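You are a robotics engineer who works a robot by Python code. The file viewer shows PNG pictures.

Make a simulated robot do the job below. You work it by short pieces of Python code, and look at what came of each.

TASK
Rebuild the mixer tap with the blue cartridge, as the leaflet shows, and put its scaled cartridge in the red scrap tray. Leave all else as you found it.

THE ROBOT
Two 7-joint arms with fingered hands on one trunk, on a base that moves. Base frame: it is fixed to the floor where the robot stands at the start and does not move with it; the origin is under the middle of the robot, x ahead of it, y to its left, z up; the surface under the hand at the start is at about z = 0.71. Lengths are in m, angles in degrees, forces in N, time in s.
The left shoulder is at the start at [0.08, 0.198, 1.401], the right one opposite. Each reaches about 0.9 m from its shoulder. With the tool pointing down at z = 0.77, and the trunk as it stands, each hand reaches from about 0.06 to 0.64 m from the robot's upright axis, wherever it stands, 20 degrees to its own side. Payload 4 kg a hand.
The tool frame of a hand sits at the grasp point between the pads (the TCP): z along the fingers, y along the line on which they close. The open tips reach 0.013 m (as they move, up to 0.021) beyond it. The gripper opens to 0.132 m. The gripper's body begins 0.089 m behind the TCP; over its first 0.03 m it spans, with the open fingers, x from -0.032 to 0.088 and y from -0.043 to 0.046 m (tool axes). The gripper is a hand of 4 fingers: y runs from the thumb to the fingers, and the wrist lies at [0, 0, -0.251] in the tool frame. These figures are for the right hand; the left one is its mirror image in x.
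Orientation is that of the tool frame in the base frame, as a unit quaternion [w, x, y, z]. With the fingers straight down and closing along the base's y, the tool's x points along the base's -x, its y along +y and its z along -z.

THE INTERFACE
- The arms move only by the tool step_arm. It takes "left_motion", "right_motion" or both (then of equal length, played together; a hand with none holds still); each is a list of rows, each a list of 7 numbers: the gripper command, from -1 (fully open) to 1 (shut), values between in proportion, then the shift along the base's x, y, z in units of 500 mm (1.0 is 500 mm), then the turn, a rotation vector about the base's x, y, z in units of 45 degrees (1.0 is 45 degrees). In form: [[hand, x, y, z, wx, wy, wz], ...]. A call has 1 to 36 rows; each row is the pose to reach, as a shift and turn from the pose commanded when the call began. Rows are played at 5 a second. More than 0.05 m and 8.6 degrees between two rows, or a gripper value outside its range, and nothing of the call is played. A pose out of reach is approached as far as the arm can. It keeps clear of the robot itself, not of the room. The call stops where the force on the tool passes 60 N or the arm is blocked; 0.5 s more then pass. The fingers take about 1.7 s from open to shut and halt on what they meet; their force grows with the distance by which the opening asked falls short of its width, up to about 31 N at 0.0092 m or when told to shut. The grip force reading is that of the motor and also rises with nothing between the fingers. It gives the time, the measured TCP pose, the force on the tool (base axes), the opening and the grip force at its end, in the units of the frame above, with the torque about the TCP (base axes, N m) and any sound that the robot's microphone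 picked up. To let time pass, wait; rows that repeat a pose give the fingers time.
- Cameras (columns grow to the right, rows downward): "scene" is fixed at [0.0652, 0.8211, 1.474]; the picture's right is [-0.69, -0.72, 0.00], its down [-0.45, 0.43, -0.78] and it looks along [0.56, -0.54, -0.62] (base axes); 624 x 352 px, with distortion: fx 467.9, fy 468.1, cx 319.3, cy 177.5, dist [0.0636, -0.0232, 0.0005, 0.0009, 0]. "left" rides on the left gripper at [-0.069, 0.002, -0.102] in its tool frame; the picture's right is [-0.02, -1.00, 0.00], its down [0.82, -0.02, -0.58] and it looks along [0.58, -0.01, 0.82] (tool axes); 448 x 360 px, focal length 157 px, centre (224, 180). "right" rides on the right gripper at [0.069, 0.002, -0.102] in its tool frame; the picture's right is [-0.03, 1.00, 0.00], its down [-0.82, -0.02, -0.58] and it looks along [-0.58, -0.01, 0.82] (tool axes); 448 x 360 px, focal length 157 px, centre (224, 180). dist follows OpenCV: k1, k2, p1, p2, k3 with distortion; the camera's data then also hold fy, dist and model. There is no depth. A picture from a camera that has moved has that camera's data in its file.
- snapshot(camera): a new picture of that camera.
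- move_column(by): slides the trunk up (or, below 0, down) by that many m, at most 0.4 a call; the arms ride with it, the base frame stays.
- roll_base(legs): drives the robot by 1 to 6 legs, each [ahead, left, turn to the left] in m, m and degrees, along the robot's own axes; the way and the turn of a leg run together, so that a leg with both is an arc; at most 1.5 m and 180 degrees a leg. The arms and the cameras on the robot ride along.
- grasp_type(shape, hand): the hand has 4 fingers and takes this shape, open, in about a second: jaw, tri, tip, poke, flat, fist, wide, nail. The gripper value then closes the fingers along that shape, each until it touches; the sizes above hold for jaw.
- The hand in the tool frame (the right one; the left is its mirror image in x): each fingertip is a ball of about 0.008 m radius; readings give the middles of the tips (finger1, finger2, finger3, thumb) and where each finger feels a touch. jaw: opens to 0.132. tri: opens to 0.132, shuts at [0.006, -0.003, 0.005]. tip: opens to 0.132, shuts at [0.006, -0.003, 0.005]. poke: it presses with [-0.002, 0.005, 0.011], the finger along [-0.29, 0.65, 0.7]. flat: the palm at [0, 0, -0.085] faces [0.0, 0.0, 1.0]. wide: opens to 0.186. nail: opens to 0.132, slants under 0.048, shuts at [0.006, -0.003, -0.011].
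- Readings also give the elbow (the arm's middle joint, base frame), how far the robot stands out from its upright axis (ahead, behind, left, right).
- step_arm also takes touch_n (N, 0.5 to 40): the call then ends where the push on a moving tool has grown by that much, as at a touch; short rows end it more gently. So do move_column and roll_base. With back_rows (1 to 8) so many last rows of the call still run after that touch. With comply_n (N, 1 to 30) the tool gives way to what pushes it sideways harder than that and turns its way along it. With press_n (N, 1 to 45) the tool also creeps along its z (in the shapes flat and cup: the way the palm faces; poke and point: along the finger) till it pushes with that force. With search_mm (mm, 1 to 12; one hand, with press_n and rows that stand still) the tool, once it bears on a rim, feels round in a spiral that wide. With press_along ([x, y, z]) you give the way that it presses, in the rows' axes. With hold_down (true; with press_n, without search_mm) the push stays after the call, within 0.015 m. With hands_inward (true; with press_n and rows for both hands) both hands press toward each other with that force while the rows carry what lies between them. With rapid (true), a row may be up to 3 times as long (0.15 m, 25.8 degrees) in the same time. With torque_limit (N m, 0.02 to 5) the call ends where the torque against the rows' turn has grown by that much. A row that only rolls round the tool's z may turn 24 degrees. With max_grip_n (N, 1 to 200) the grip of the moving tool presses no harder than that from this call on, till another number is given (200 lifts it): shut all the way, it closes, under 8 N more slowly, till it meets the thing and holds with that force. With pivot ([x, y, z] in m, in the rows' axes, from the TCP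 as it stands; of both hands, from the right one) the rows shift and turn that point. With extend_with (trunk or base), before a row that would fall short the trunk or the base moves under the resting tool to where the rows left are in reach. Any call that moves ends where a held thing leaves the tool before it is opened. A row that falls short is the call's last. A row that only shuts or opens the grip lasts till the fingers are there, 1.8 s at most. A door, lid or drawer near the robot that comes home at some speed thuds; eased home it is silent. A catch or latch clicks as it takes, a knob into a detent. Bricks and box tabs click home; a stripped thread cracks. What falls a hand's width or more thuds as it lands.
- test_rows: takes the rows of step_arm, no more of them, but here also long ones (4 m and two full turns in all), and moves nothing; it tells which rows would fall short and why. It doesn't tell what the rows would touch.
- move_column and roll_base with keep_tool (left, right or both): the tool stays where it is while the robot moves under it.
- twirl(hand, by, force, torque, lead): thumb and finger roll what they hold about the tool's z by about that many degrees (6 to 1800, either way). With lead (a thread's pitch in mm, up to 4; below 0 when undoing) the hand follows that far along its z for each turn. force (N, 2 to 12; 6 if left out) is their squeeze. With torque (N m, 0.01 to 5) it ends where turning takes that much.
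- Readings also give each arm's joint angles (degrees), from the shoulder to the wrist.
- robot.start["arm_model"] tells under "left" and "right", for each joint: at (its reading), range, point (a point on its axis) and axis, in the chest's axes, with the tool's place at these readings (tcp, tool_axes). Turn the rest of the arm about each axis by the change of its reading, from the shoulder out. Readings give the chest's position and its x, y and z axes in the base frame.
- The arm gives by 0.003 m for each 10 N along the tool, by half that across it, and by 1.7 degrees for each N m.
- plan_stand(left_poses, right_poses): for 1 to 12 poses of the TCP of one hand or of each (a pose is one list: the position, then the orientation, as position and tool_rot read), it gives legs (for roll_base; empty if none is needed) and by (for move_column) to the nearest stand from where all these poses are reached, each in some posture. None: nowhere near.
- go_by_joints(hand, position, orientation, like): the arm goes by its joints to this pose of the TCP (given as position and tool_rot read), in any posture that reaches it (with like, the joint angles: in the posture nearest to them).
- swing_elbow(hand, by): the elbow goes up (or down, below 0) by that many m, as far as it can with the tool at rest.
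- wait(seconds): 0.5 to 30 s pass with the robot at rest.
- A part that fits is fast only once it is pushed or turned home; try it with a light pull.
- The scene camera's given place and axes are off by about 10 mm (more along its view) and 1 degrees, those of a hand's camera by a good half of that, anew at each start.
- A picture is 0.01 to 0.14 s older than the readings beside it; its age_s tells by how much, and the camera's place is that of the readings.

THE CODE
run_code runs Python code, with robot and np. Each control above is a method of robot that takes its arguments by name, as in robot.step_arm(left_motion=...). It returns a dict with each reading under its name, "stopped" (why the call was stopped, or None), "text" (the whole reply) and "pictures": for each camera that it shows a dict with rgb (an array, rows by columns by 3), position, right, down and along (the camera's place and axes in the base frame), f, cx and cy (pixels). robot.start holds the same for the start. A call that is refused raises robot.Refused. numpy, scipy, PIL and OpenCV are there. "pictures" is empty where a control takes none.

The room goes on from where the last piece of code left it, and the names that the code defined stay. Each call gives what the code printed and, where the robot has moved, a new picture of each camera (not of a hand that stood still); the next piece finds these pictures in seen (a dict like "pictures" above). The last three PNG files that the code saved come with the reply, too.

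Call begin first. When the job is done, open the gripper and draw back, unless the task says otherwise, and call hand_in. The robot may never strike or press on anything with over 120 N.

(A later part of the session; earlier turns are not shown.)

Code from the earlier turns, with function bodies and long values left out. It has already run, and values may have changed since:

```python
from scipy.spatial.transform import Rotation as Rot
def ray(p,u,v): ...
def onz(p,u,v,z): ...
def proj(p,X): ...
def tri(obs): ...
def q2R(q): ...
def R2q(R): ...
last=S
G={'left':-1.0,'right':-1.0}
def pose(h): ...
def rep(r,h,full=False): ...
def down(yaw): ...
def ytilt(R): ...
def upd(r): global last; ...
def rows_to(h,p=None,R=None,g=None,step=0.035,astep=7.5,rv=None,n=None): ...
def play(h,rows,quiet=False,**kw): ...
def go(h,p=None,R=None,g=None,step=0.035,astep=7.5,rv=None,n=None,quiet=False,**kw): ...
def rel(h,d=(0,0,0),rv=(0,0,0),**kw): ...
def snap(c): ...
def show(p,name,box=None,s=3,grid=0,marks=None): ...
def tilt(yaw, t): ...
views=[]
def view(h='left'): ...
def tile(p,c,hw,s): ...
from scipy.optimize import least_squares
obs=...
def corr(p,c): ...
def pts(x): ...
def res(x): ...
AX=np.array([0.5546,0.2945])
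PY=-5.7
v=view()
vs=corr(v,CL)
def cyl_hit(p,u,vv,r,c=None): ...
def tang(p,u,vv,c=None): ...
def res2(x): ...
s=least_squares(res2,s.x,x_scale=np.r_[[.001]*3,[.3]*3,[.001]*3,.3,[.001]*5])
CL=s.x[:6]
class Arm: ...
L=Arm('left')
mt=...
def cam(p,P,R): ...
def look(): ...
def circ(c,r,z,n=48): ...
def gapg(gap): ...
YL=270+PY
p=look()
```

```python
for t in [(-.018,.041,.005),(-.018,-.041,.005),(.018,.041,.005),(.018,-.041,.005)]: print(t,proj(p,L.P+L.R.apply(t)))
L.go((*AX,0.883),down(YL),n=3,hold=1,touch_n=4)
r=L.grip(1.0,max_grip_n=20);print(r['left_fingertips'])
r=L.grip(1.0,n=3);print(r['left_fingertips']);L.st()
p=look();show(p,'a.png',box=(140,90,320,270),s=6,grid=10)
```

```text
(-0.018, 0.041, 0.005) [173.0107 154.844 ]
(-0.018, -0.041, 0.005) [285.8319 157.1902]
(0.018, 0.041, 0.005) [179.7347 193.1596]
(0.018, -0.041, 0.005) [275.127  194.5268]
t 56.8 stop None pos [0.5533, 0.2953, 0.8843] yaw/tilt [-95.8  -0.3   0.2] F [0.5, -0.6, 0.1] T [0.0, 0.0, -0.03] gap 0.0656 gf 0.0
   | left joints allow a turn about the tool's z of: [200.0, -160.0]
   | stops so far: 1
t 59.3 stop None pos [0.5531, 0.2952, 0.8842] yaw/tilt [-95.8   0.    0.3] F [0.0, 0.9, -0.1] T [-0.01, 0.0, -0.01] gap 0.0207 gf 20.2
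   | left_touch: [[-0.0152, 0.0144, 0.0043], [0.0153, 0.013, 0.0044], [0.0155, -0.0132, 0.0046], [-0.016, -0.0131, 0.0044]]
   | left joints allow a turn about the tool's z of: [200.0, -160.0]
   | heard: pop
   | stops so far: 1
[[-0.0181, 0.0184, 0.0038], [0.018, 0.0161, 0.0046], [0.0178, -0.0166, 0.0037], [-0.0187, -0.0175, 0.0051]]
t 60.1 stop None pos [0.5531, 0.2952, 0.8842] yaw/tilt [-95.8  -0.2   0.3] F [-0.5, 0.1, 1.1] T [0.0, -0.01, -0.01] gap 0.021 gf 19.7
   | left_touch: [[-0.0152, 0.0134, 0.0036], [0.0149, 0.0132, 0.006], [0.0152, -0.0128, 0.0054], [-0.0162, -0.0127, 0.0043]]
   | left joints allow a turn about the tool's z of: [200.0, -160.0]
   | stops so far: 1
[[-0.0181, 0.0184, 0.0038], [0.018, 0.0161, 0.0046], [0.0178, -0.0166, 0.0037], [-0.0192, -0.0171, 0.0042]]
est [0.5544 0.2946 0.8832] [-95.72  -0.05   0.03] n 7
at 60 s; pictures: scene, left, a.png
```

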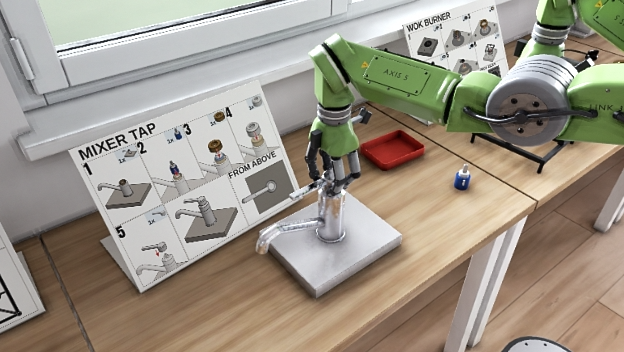

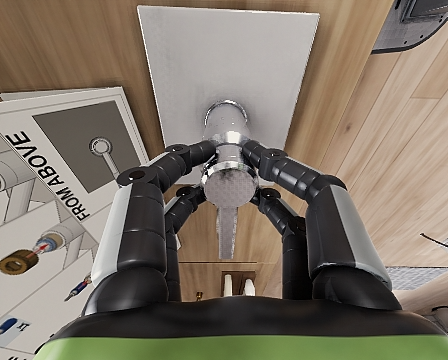

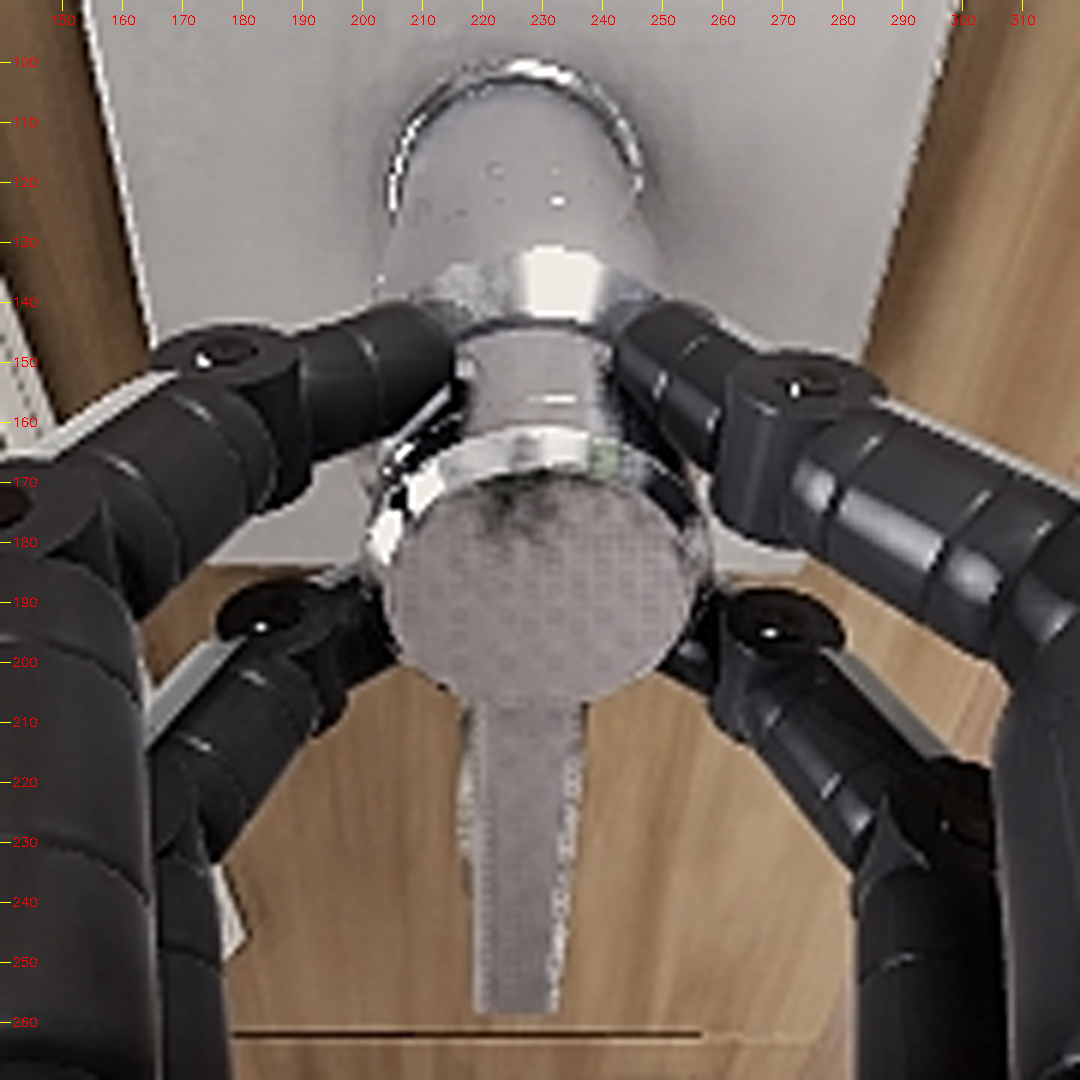

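```python
LEV_ON=(L.P.copy(),L.R);lev_img0=p
for i in range(4):
    r=L.rel((0,0,0.003),n=2,hold=2,free=False)
    if r['stopped'] or abs(r['left_contact_force'][2])>15: break
p=look();show(p,'a.png',box=(140,90,320,270),s=6,grid=10)
show(snap('scene'),'b.png',box=(260,120,400,260),s=7,grid=10)
```

```text
t 61.0 stop None pos [0.5533, 0.2944, 0.8846] yaw/tilt [-95.8  -0.2   0.1] F [0.1, 0.0, -0.5] T [0.0, 0.0, 0.0] gap 0.021 gf 20.1
   | left_touch: [[-0.0153, 0.0135, 0.0045], [0.0147, 0.0127, 0.0049], [0.0152, -0.0132, 0.0036], [-0.0161, -0.013, 0.0046]]
   | left joints allow a turn about the tool's z of: [200.0, -160.0]
   | stops so far: 1
t 61.9 stop None pos [0.5549, 0.2959, 0.8884] yaw/tilt [-95.8  -0.2   0.1] F [0.0, 0.1, -0.7] T [0.01, 0.01, -0.02] gap 0.021 gf 20.2
   | left_touch: [[-0.0156, 0.0134, 0.0039], [0.0151, 0.0122, 0.0051], [0.0146, -0.0134, 0.0042], [-0.0156, -0.0136, 0.0042]]
   | left joints allow a turn about the tool's z of: [200.0, -150.0]
   | stops so far: 1
t 63.2 stop None pos [0.554, 0.2941, 0.8915] yaw/tilt [-95.8  -0.2   0.3] F [-0.9, 0.7, -1.3] T [-0.01, 0.01, 0.01] gap 0.021 gf 19.8
   | left_touch: [[-0.0146, 0.0141, 0.0041], [0.0155, 0.0128, 0.0046], [0.0145, -0.0125, 0.0036], [-0.0157, -0.0136, 0.0041]]
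   | left joints allow a turn about the tool's z of: [200.0, -150.0]
   | stops so far: 1
t 64.5 stop None pos [0.5553, 0.2944, 0.8943] yaw/tilt [-95.8  -0.2   0.3] F [0.7, 0.9, -2.2] T [0.02, 0.0, -0.02] gap 0.0204 gf 19.7
   | left_touch: [[-0.0142, 0.0144, 0.004], [0.0143, 0.012, 0.0034], [0.0154, -0.0133, 0.0039], [-0.0165, -0.0135, 0.0046]]
   | left joints allow a turn about the tool's z of: [200.0, -150.0]
   | stops so far: 1
at 64 s; pictures: scene, left, a.png, b.png
```

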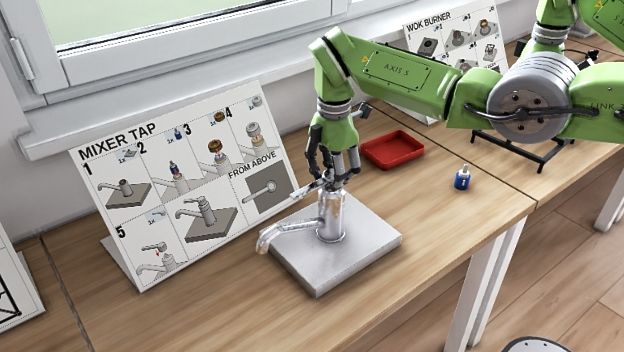

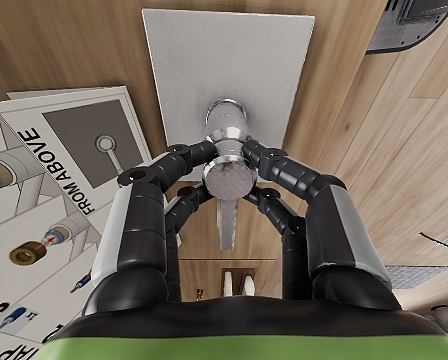

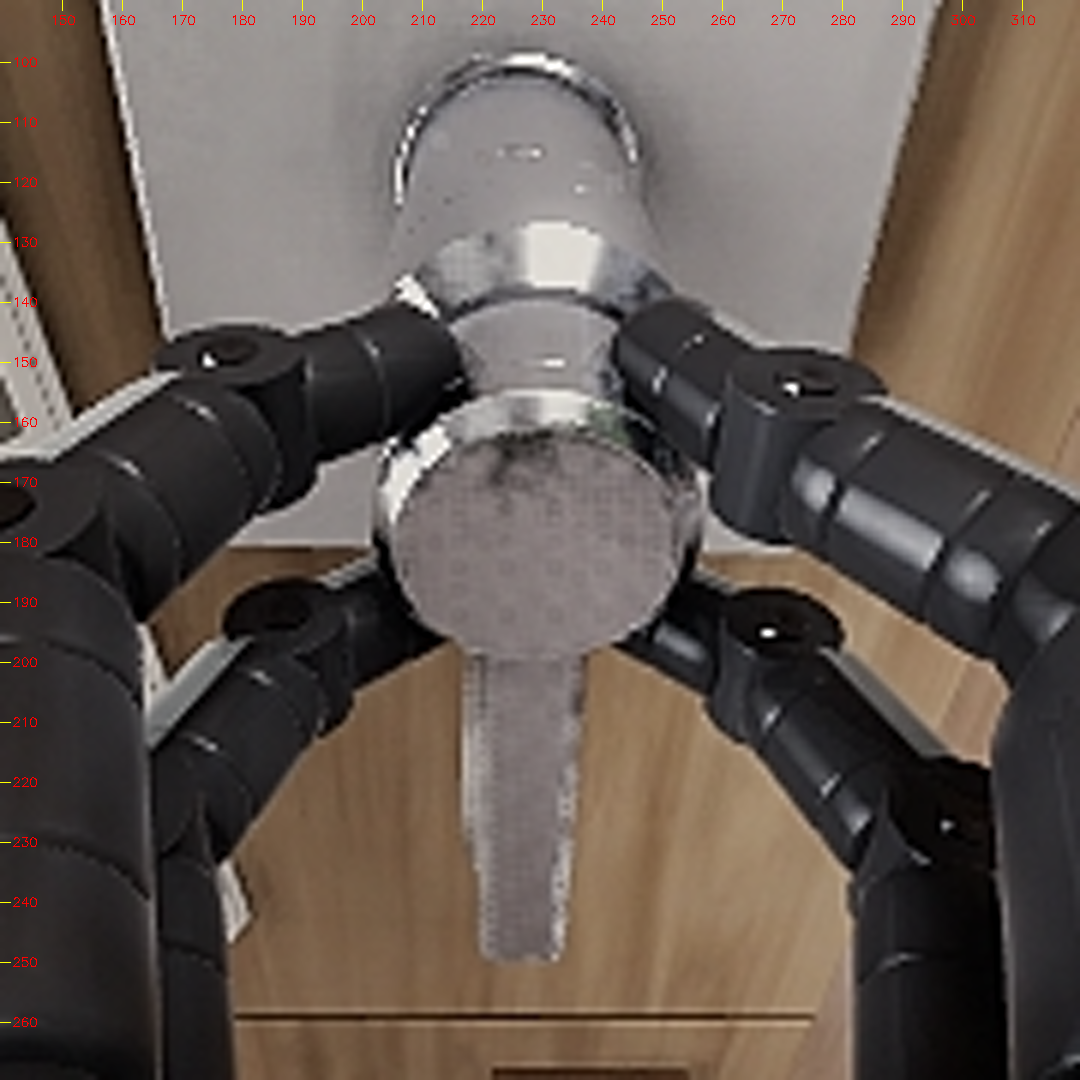

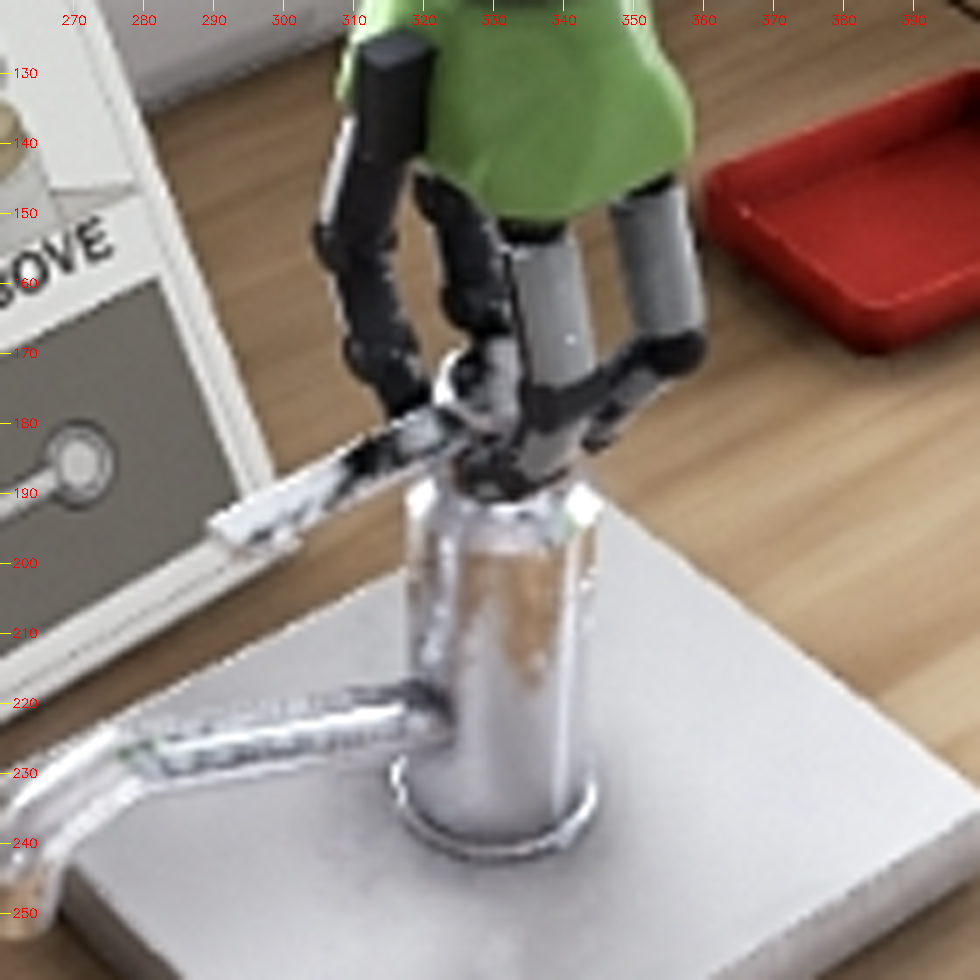

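```python
for nm,q,uv,end in (('grip',lev_img0,(228.8,188),(225.5,258.5)),('now',p,(229,180.3),(226.3,250))):
    print(nm,q['tcp'],[ (z,np.round(proj(q,[*AX,z]),1)) for z in (0.888,0.891,0.894,0.897,0.90)])
    print(onz(q,*end,0.891))
print(last['text'])
r=upd(robot.wait(seconds=2));rep(r,'left',True)
p2=look();show(p2,'a.png',box=(140,90,320,270),s=6,grid=10,marks=[proj(p2,X) for X in circ(AX,0.018,0.891)+circ(AX,0.0268,0.855)])
```

```text
grip [0.5544 0.2946 0.8832] [(0.888, array([229. , 183.9])), (0.891, array([229.2, 186.4])), (0.894, array([229.4, 189. ])), (0.897, array([229.5, 191.7])), (0.9, array([229.7, 194.5]))]
[0.5638 0.3941 0.891 ]
now [0.5544 0.2946 0.8952] [(0.888, array([228.5, 174.9])), (0.891, array([228.6, 177. ])), (0.894, array([228.7, 179.2])), (0.897, array([228.9, 181.5])), (0.9, array([229. , 183.9]))]
[0.5628 0.3978 0.891 ]
t: 64.5
left_position: [0.5553, 0.2944, 0.8943]
left_tool_rot: [-0.003, 0.742, 0.67, 0.0]
left_contact_force: [0.7, 0.9, -2.2]
left_mean force: [0.12, 1.49, -0.84]
left_wrist_torque: [0.02, 0.0, -0.02]
left_finger_gap: 0.0204
left_gripper_force: 19.7
left_shape: jaw
left_fingertips: [[-0.0189, 0.0172, 0.0038], [0.0165, 0.015, 0.005], [0.0178, -0.0166, 0.0037], [-0.0204, -0.0162, 0.0042]]
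left_touch: [[-0.0142, 0.0144, 0.004], [0.0143, 0.012, 0.0034], [0.0154, -0.0133, 0.0039], [-0.0165, -0.0135, 0.0046]]
left_joint angles: [11.4, 3.1, 61.6, 28.0, 37.0, -113.4, 20.1]
left_elbow: [0.2532, 0.2315, 1.1674]
right_position: [0.376, -0.0951, 0.9688]
right_tool_rot: [-0.001, 0.0, 1.0, 0.0]
right_contact_force: [0.0, -0.4, 0.3]
right_mean force: [-0.25, -0.33, 0.04]
right_wrist_torque: [0.01, 0.01, 0.0]
right_finger_gap: 0.1319
right_gripper_force: 0.2
right_shape: jaw
right_fingertips: [[0.0186, 0.0733, 0.0052], [-0.0177, 0.0738, 0.0051], [-0.0184, -0.0742, 0.0045], [0.0184, -0.0738, 0.0054]]
right_joint angles: [-19.0, -33.6, 64.7, 86.6, 107.4, 162.1, 36.5]
right_elbow: [0.1029, -0.1913, 1.1099]
left joints allow a turn about the tool's z of: [200.0, -150.0]
trunk travel left (down, up): [-0.787, 0.053]
robot x, y, heading: [0.0009, -0.0014, -0.2]
stands out: [0.614, 0.275, 0.352, 0.297]
chest position: [0.0033, 0.0013, 1.3751]
chest axes: [[1.0, 0.0, -0.002], [0.0, 1.0, -0.0007], [0.002, 0.0007, 1.0]]
stops so far: 1
t 66.5 stop None pos [0.5553, 0.2943, 0.8943] yaw/tilt [-95.8  -0.2   0.3] F [-0.3, 0.9, -0.3] T [0.03, 0.0, -0.01] gap 0.0204 gf 20.0
   | t: 66.5
   | left_position: [0.5553, 0.2943, 0.8943]
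   | left_tool_rot: [-0.003, 0.742, 0.67, 0.0]
   | left_contact_force: [-0.3, 0.9, -0.3]
   | left_mean force: [0.17, 1.35, -0.72]
   | left_wrist_torque: [0.03, 0.0, -0.01]
   | left_finger_gap: 0.0204
   | left_gripper_force: 20.0
   | left_shape: jaw
   | left_fingertips: [[-0.0189, 0.0172, 0.0038], [0.0165, 0.015, 0.005], [0.0178, -0.0166, 0.0037], [-0.0204, -0.0162, 0.0042]]
   | left_touch: [[-0.0154, 0.0144, 0.0036], [0.0146, 0.0119, 0.0035], [0.0151, -0.013, 0.0042], [-0.0168, -0.0132, 0.0033]]
   | left_joint angles: [11.4, 3.1, 61.6, 28.0, 37.0, -113.4, 20.1]
   | left_elbow: [0.2532, 0.2315, 1.1674]
   | right_position: [0.376, -0.0951, 0.9688]
   | right_tool_rot: [-0.001, 0.0, 1.0, 0.0]
   | right_contact_force: [-0.7, 0.5, -0.6]
   | right_mean force: [-0.07, 0.05, -0.03]
   | right_wrist_torque: [0.0, -0.01, -0.02]
   | right_finger_gap: 0.1319
   | right_gripper_force: 0.0
   | right_shape: jaw
   | right_fingertips: [[0.0186, 0.0733, 0.0052], [-0.0177, 0.0738, 0.0051], [-0.0184, -0.0742, 0.0045], [0.0184, -0.0738, 0.0054]]
   | right_joint angles: [-19.0, -33.6, 64.7, 86.6, 107.4, 162.1, 36.5]
   | right_elbow: [0.1029, -0.1913, 1.1099]
   | trunk travel left (down, up): [-0.787, 0.053]
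   | robot x, y, heading: [0.0009, -0.0014, -0.2]
   | stands out: [0.614, 0.275, 0.352, 0.297]
   | chest position: [0.0033, 0.0013, 1.3751]
   | chest axes: [[1.0, 0.0, -0.002], [0.0, 1.0, -0.0007], [0.002, 0.0007, 1.0]]
   | stops so far: 1
at 66 s; pictures: scene, a.png
```

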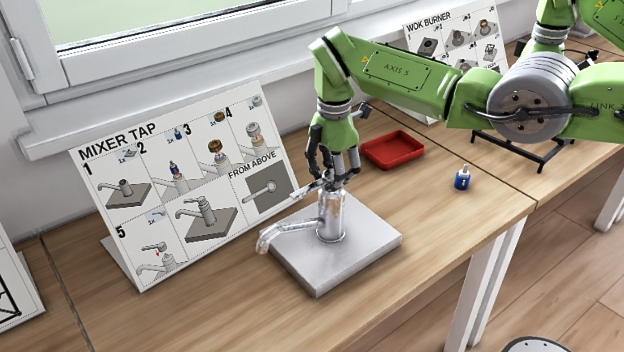

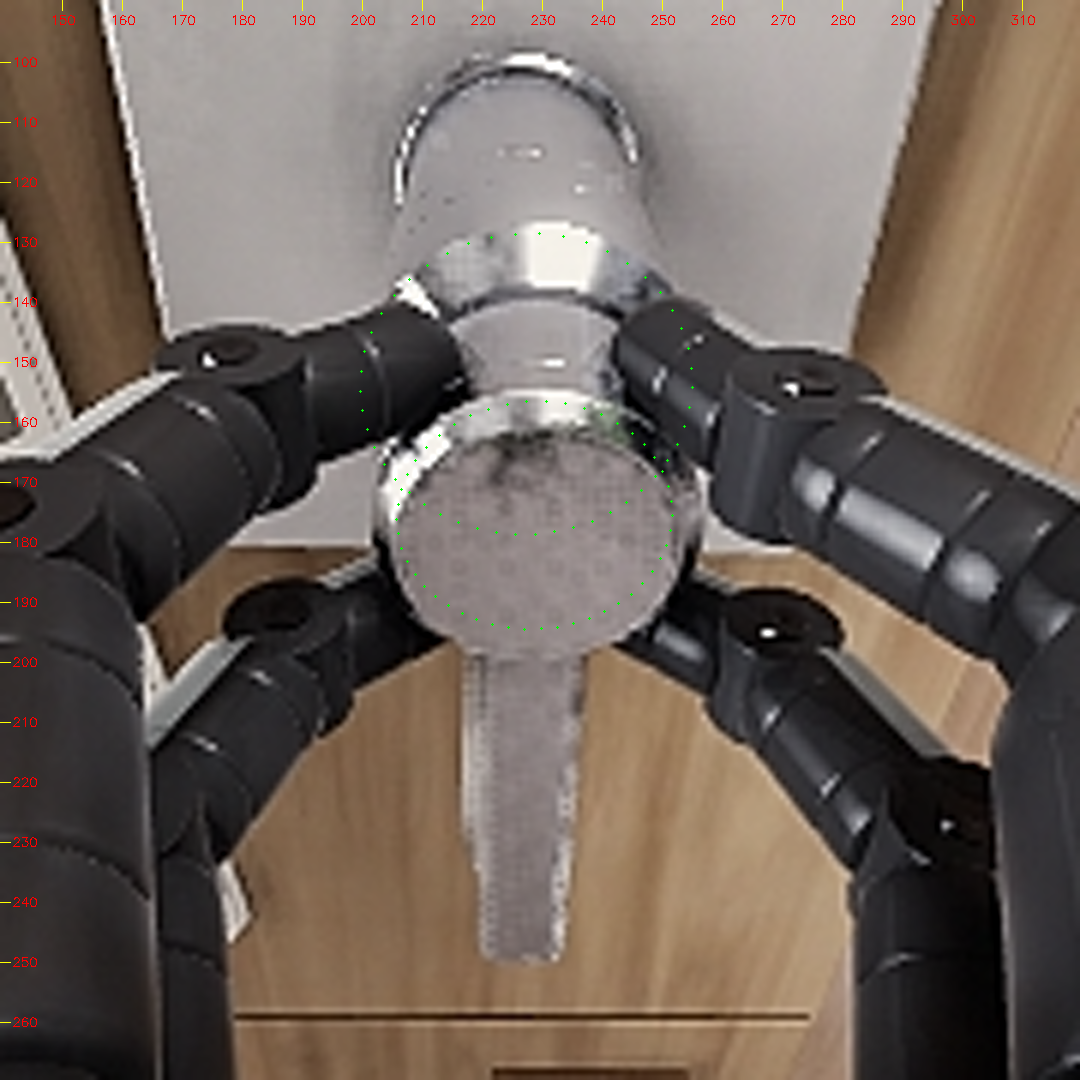

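```python
def mf(h='left'): return last.get(h+'_mean force')
r=L.rel((0,0,0.003),n=3,free=False,touch_n=3)
print(r['left_fingertips'])
p3=look();show(p3,'a.png',box=(140,90,320,270),s=6,grid=10,marks=[proj(p3,X) for X in circ(AX,0.018,0.891)+circ(AX,0.0268,0.855)])
```

```text
t 67.6 stop None pos [0.5554, 0.2943, 0.8973] yaw/tilt [-95.8  -0.2   0.3] F [0.0, 1.1, -0.2] T [0.0, 0.01, 0.0] gap 0.0206 gf 20.2
   | left_touch: [[-0.0146, 0.0145, 0.0041], [0.0149, 0.0119, 0.0037], [0.0152, -0.0127, 0.0056], [-0.0158, -0.013, 0.0033]]
   | left joints allow a turn about the tool's z of: [200.0, -150.0]
   | stops so far: 1
[[-0.0189, 0.0172, 0.0038], [0.0165, 0.015, 0.005], [0.0178, -0.0166, 0.0037], [-0.0194, -0.0172, 0.0038]]
at 68 s; pictures: scene, a.png
```

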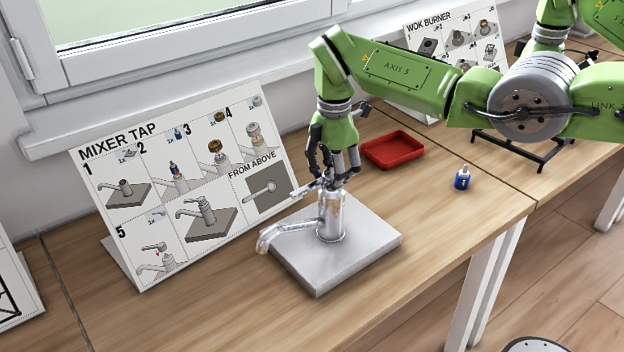

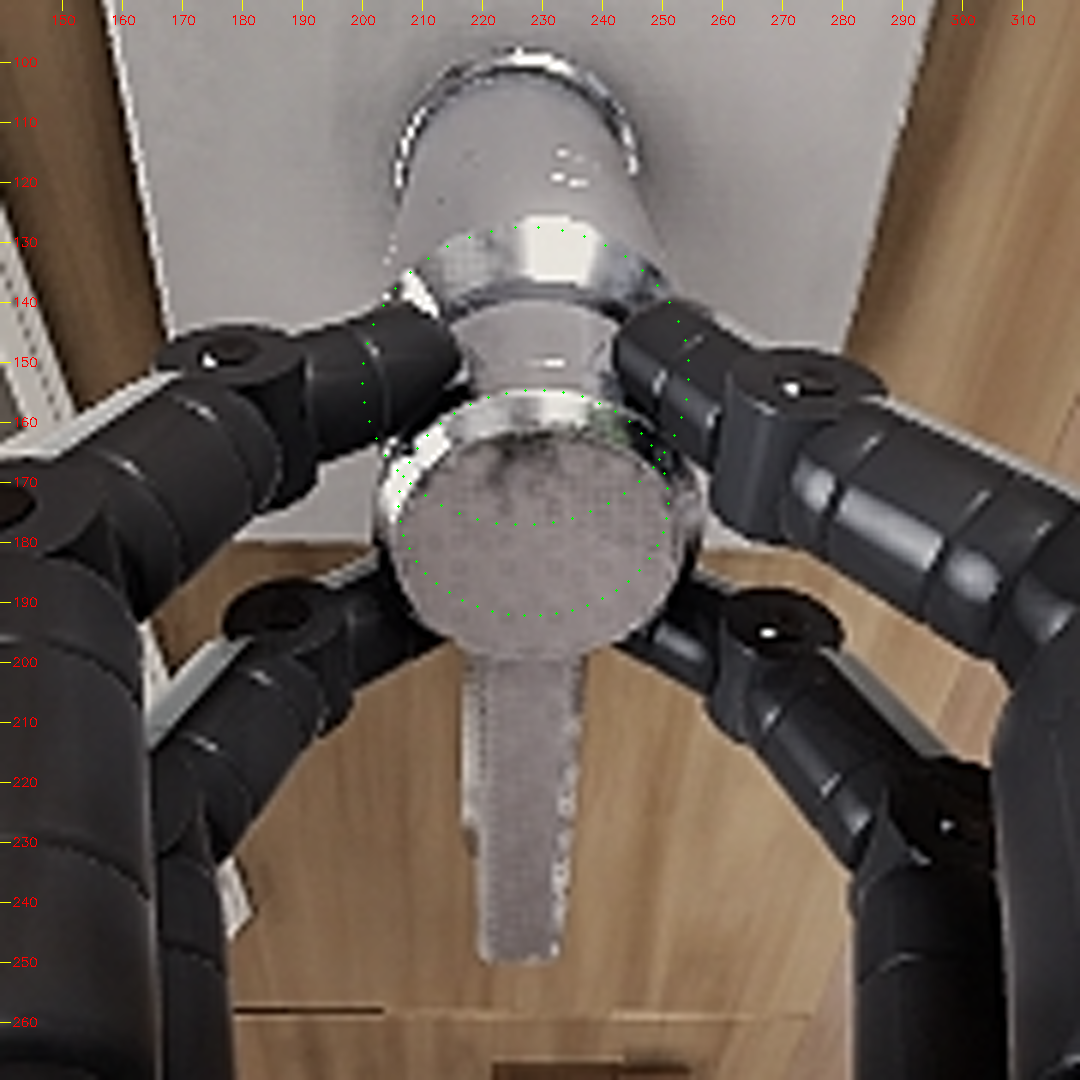

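```python
r=L.rel((0,0,0.02),n=8,free=False,touch_n=5)
p=look();show(p,'a.png',box=(140,90,320,270),s=5,grid=10)
if not r['stopped']:
    r=L.rel((0,0,0.025),n=6,touch_n=5,hold=2);print(mf())
p=look();show(p,'b.png',box=(140,90,320,270),s=5,grid=10)
show(snap('scene'),'c.png',box=(260,120,400,260),s=7,grid=10)
```

```text
t 69.7 stop None pos [0.5558, 0.2955, 0.9177] yaw/tilt [-95.8  -0.2   0.3] F [0.4, -0.5, -0.4] T [-0.02, 0.01, -0.01] gap 0.0206 gf 19.8
   | left_touch: [[-0.0149, 0.0141, 0.0035], [0.0155, 0.0125, 0.0043], [0.015, -0.0135, 0.0036], [-0.0165, -0.0134, 0.0041]]
   | left joints allow a turn about the tool's z of: [200.0, -150.0]
   | stops so far: 1
t 71.8 stop None pos [0.555, 0.2947, 0.942] yaw/tilt [-95.8  -0.2   0.3] F [0.2, -0.1, -1.4] T [-0.01, 0.01, 0.01] gap 0.0206 gf 19.8
   | left_touch: [[-0.0147, 0.0136, 0.0046], [0.0156, 0.0116, 0.0042], [0.0159, -0.0136, 0.0037], [-0.016, -0.0131, 0.0038]]
   | left joints allow a turn about the tool's z of: [210.0, -150.0]
   | stops so far: 1
[0.23, 0.21, -0.84]
at 72 s; pictures: scene, left, a.png, b.png, c.png
```

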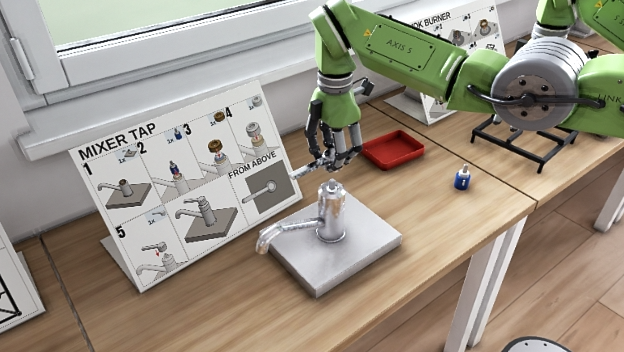

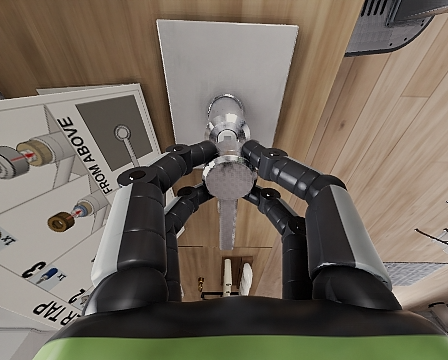

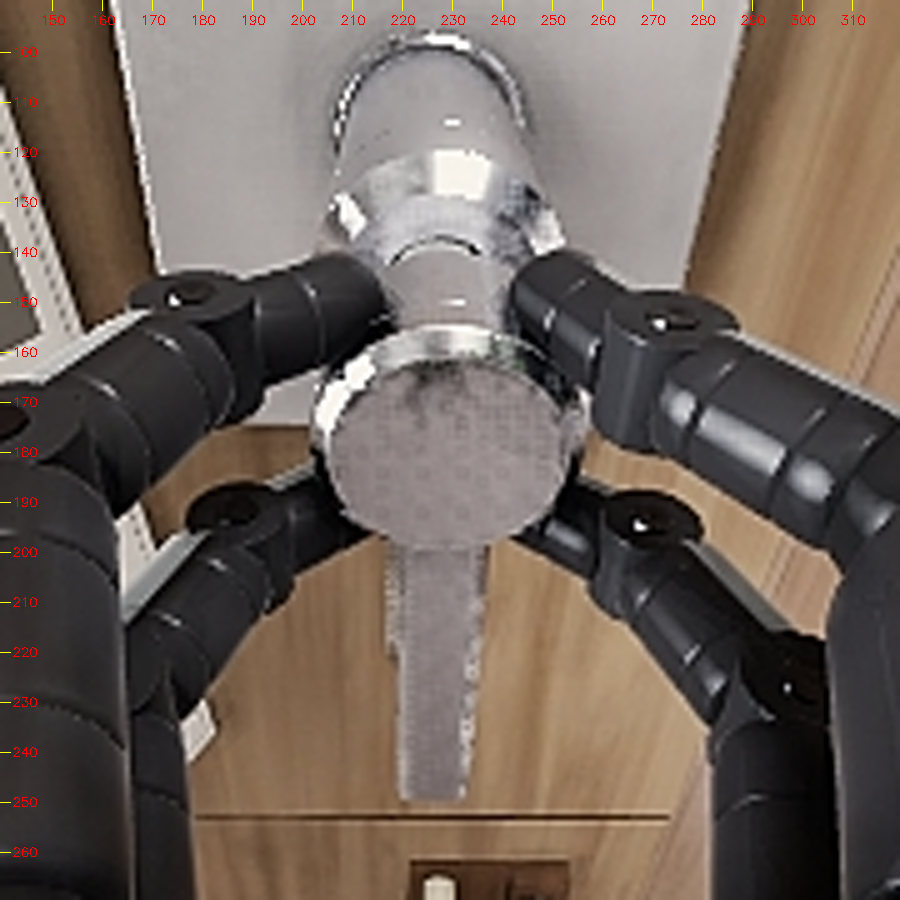

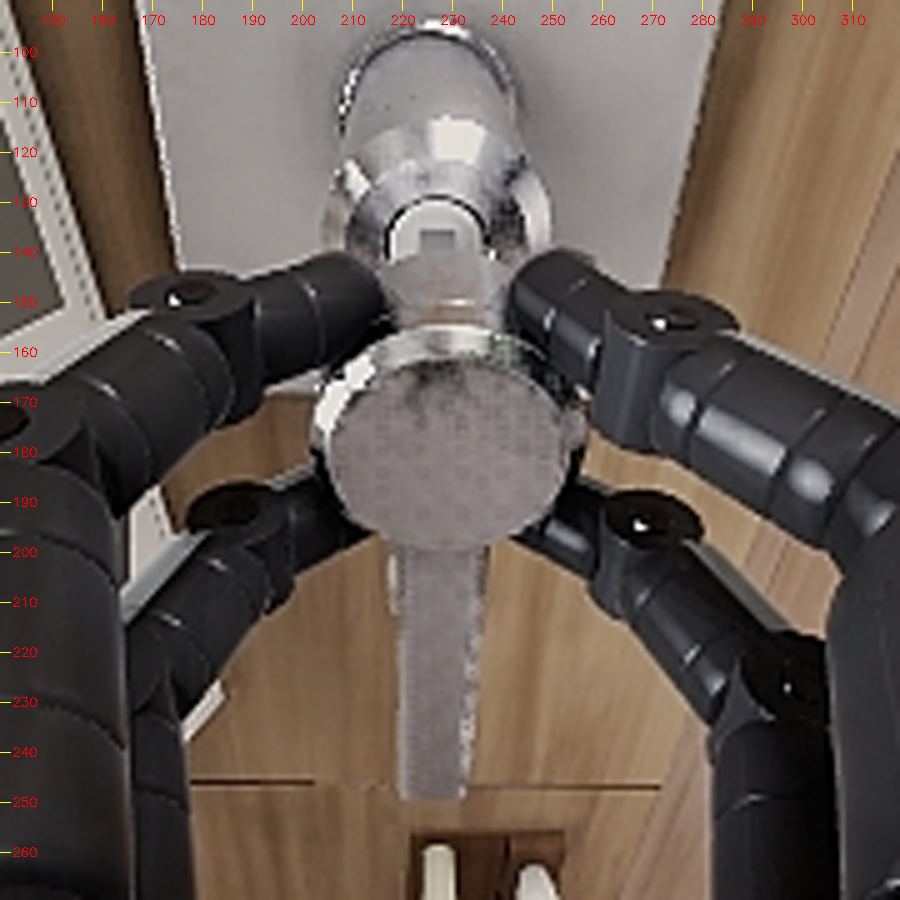

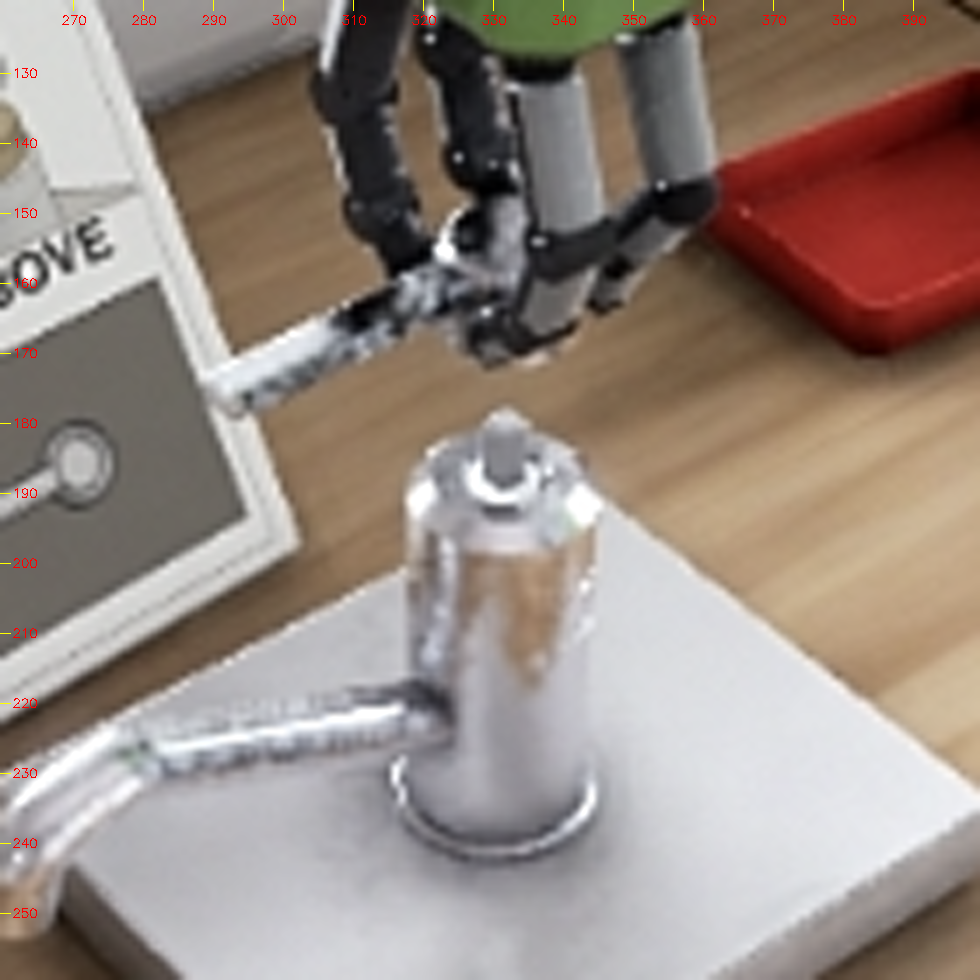

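```python
lev_img=p
Rr=Arm('right')
print(Rr.test((0.33,-0.36,1.02)))
Rr.go((0.33,-0.36,1.02))
for nm,P in dict(lev=(0.50,0.03,0.74),cap=(0.42,0.12,0.735),blue=(0.465,-0.085,0.75),tray=(0.68,-0.06,0.76)).items():
    rows=[[1,*((np.array([P[0],P[1],0.94])-L.P)/0.5),0,0,0],[1,*((np.array(P)-L.P)/0.5),0,0,0]]
    print(nm,robot.test_rows(left_motion=[[float(x) for x in r] for r in rows])['text'])
```

```text
right hand would fall short: row 5, 6, 7, 8 (row 5: the arm would meet the robot's body; short by 0.038 m and 0.0 degrees; the last pose is in reach with the trunk moved by 0.05 m; with extend_with the robot looks for a place from which the rows are in reach)
right fingertips at the last pose, as now bent (base frame): [[0.311, -0.287, 1.015], [0.347, -0.287, 1.015], [0.347, -0.435, 1.015], [0.311, -0.435, 1.015]]
t 74.0 stop None pos [0.3521, -0.225, 0.9944] yaw/tilt [-0.  -0.1  0. ] F [0.0, 0.0, -0.7] T [0.01, -0.01, 0.01] gap 0.1319 gf 0.1
   | right hand out of reach, approached as far as the arm can: row 5 (row 5: the arm would meet the robot's body; short by 0.036 m and 0.0 degrees)
   | right joints allow a turn about the tool's z of: [160.0, -10.0]
   | stops so far: 1
lev every row is in reach
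left fingertips at the last pose, as now bent (base frame): [[0.515, 0.01, 0.736], [0.517, 0.046, 0.735], [0.486, 0.049, 0.736], [0.481, 0.011, 0.736]]
cap every row is in reach
left fingertips at the last pose, as now bent (base frame): [[0.435, 0.1, 0.731], [0.437, 0.136, 0.73], [0.406, 0.139, 0.731], [0.401, 0.101, 0.731]]
blue every row is in reach
left fingertips at the last pose, as now bent (base frame): [[0.48, -0.105, 0.746], [0.482, -0.069, 0.745], [0.451, -0.066, 0.746], [0.446, -0.104, 0.746]]
tray left hand would fall short: row 1, 2 (row 1: the arm is stretched; short by 0.056 m and 0.0 degrees; no clear posture reaches the last pose from here; it does with the base 0.1 m ahead and 0.0 to the left and the trunk moved by -0.3; with extend_with the robot looks for a place from which the rows are in reach)
left fingertips at the last pose, as now bent (base frame): [[0.695, -0.08, 0.756], [0.697, -0.044, 0.755], [0.666, -0.041, 0.756], [0.661, -0.079, 0.756]]
at 74 s; pictures: scene, right
```

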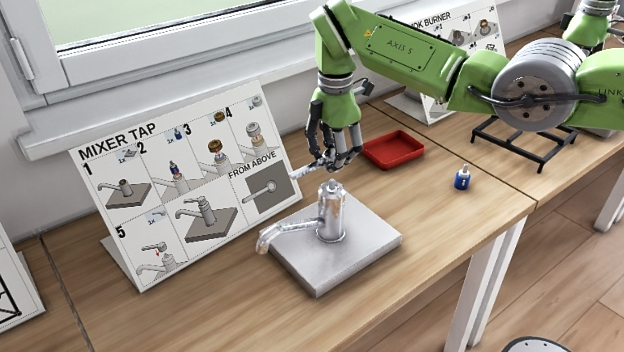

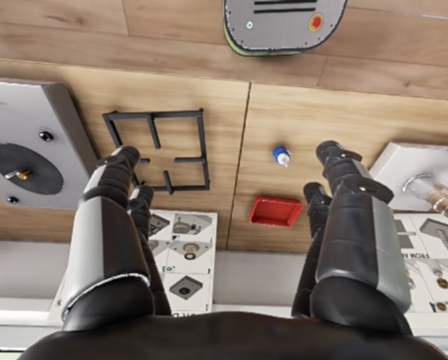

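```python
t=Rr.test((0.39,-0.40,0.99));print(t)
if t.startswith('every'): Rr.go((0.39,-0.40,0.99))
LEVXY=np.array([0.52,0.03])
print(L.test((*LEVXY,0.742)))
L.go((*LEVXY,0.94),down(YL),step=0.03,quiet=True)
L.go((*LEVXY,0.80),down(YL),step=0.03,quiet=True)
L.go((*LEVXY,0.765),down(YL),step=0.015,hold=2);L.st()
print(last['left_joint angles'],last['chest position'],mf())
p=look();show(p,'a.png',box=(140,90,320,270),s=5,grid=10)
```

```text
right hand would fall short: row 1, 2, 3, 4, 5, 6 (row 1: the arm would meet the robot's body; short by 0.029 m and 0.0 degrees; another posture of the arm reaches the last pose; with extend_with the robot looks for a place from which the rows are in reach)
right fingertips at the last pose, as now bent (base frame): [[0.373, -0.327, 0.984], [0.409, -0.327, 0.984], [0.409, -0.475, 0.984], [0.373, -0.475, 0.984]]
every row is in reach
left fingertips at the last pose, as now bent (base frame): [[0.535, 0.01, 0.738], [0.537, 0.046, 0.737], [0.506, 0.049, 0.738], [0.501, 0.011, 0.738]]
t 80.2 stop None pos [0.5195, 0.0305, 0.7651] yaw/tilt [-95.5   0.2  -0. ] F [-0.3, 0.1, -0.7] T [-0.02, 0.02, -0.04] gap 0.0207 gf 20.0
   | left_touch: [[-0.0151, 0.014, 0.0053], [0.015, 0.0118, 0.005], [0.0152, -0.0135, 0.0036], [-0.016, -0.0131, 0.004]]
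   | left joints allow a turn about the tool's z of: [210.0, -130.0]
   | stops so far: 1
est [0.5199 0.0301 0.765 ] [-95.68   0.02  -0.  ] n 8
[-20.9, 13.0, 36.0, 23.4, 24.9, -85.9, 40.3] [0.0023, -0.0004, 1.3899] [0.2, 0.1, -1.85]
at 80 s; pictures: scene, left, a.png
```

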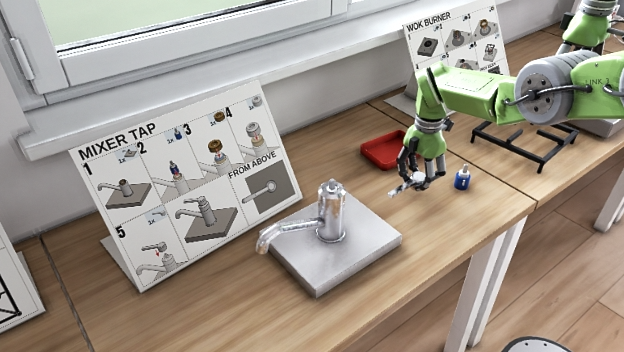

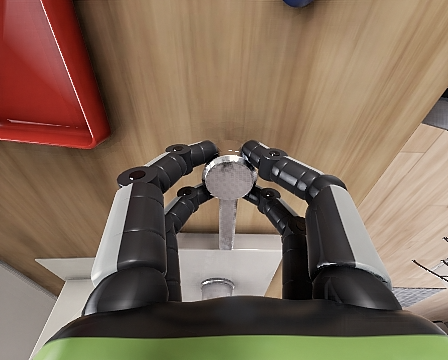

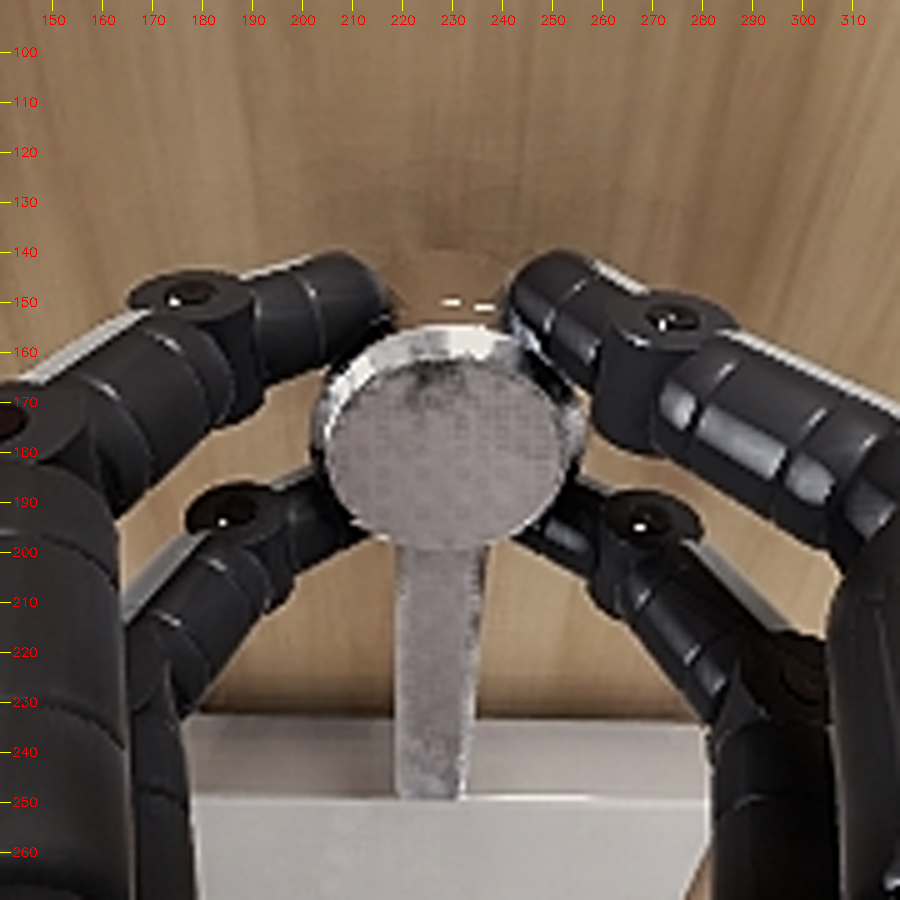

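```python
def creep(dz=-0.002,zmin=0.7,lim=2.0,f0=None,maxn=30,g=None,verbose=True):
    # step along z until the mean upward force has grown by lim
    out=[]
    for i in range(maxn):
        if dz<0 and L.P[2]+dz<zmin-1e-6: break
        r=L.rel((0,0,dz),n=1,hold=2,free=False,quiet=True,g=g)
        F=np.array(mf() or r['left_contact_force'])
        if f0 is None: f0=F.copy()
        snd=[l for l in r['text'].split('\n') if l.startswith('heard')]
        if verbose: print(round(L.P[2],4),r['left_position'],F,r['left_wrist_torque'],r['left_finger_gap'],snd,r['stopped'] or '')
        if r['stopped'] or abs(F[2]-f0[2])>lim or np.linalg.norm((F-f0)[:2])>2*lim+1: break
    return r
L.go((*LEVXY,0.75),n=3,hold=2,touch_n=4)
creep(zmin=0.73)
p=look();show(p,'a.png',box=(140,90,320,270),s=5,grid=10)
```

```text
t 81.7 stop None pos [0.519, 0.031, 0.7487] yaw/tilt [-95.7   0.1  -0.1] F [-0.3, 0.5, -1.9] T [-0.02, 0.01, 0.01] gap 0.0207 gf 20.0
   | left_touch: [[-0.015, 0.0137, 0.0048], [0.0147, 0.0118, 0.0049], [0.0149, -0.0131, 0.0039], [-0.0161, -0.013, 0.0046]]
   | left joints allow a turn about the tool's z of: [210.0, -130.0]
   | stops so far: 1
0.7478 [0.5211, 0.0297, 0.7478] [ 0.04  0.21 -1.34] [0.01, 0.03, 0.01] 0.0207 [] 
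0.7458 [0.5194, 0.031, 0.7455] [ 0.29 -0.32 -1.18] [-0.04, -0.01, -0.03] 0.0207 [] 
0.7438 [0.52, 0.0298, 0.7427] [ 0.14 -0.16 -1.17] [0.01, 0.0, -0.01] 0.0207 [] 
0.7418 [0.5197, 0.0297, 0.7409] [ 0.03 -0.09 -0.99] [0.02, -0.01, 0.0] 0.0208 [] 
0.7398 [0.5199, 0.0295, 0.739] [-0.2  -0.14 -1.08] [0.01, 0.0, 0.0] 0.0208 [] 
0.7378 [0.5202, 0.029, 0.7355] [ 0.26  0.04 -1.12] [-0.04, -0.01, -0.04] 0.0208 [] 
0.7358 [0.5203, 0.0302, 0.7362] [-0.1  -0.15 -1.07] [-0.03, -0.02, -0.02] 0.0208 [] 
0.7338 [0.5194, 0.0295, 0.7328] [-0.01 -0.53 -1.  ] [0.01, 0.02, -0.01] 0.0208 [] 
0.7318 [0.52, 0.0305, 0.733] [ 0.23 -0.12 -1.2 ] [-0.01, 0.05, -0.01] 0.0208 []
at 92 s; pictures: scene, left, a.png
```

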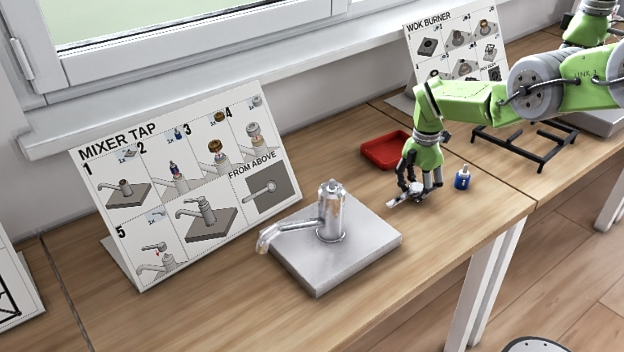

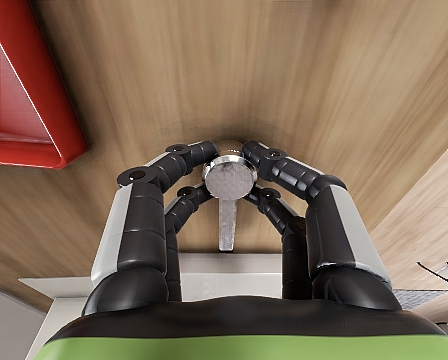

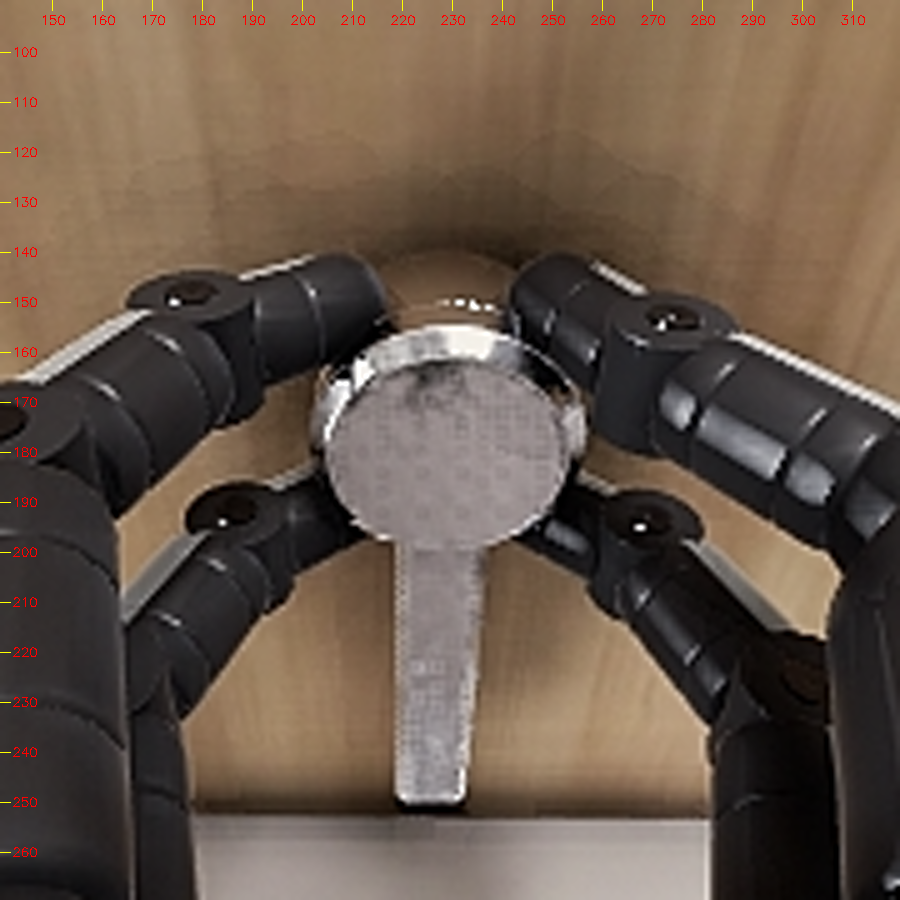

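```python
creep(dz=-0.001,zmin=0.718,f0=np.array([0,0,-1.1]),lim=1.5)
p=look();show(p,'a.png',box=(140,90,320,270),s=5,grid=10)
```

```text
0.7308 [0.5204, 0.0318, 0.7303] [ 0.02  0.01 -0.98] [-0.01, -0.03, -0.02] 0.0208 [] 
0.7298 [0.5194, 0.0299, 0.7296] [0.51 0.33 0.1 ] [-0.01, -0.04, -0.02] 0.0208 [] 
0.7288 [0.5196, 0.0299, 0.7294] [-0.47 -0.25  1.82] [0.05, -0.03, 0.02] 0.0209 []
at 95 s; pictures: scene, a.png
```

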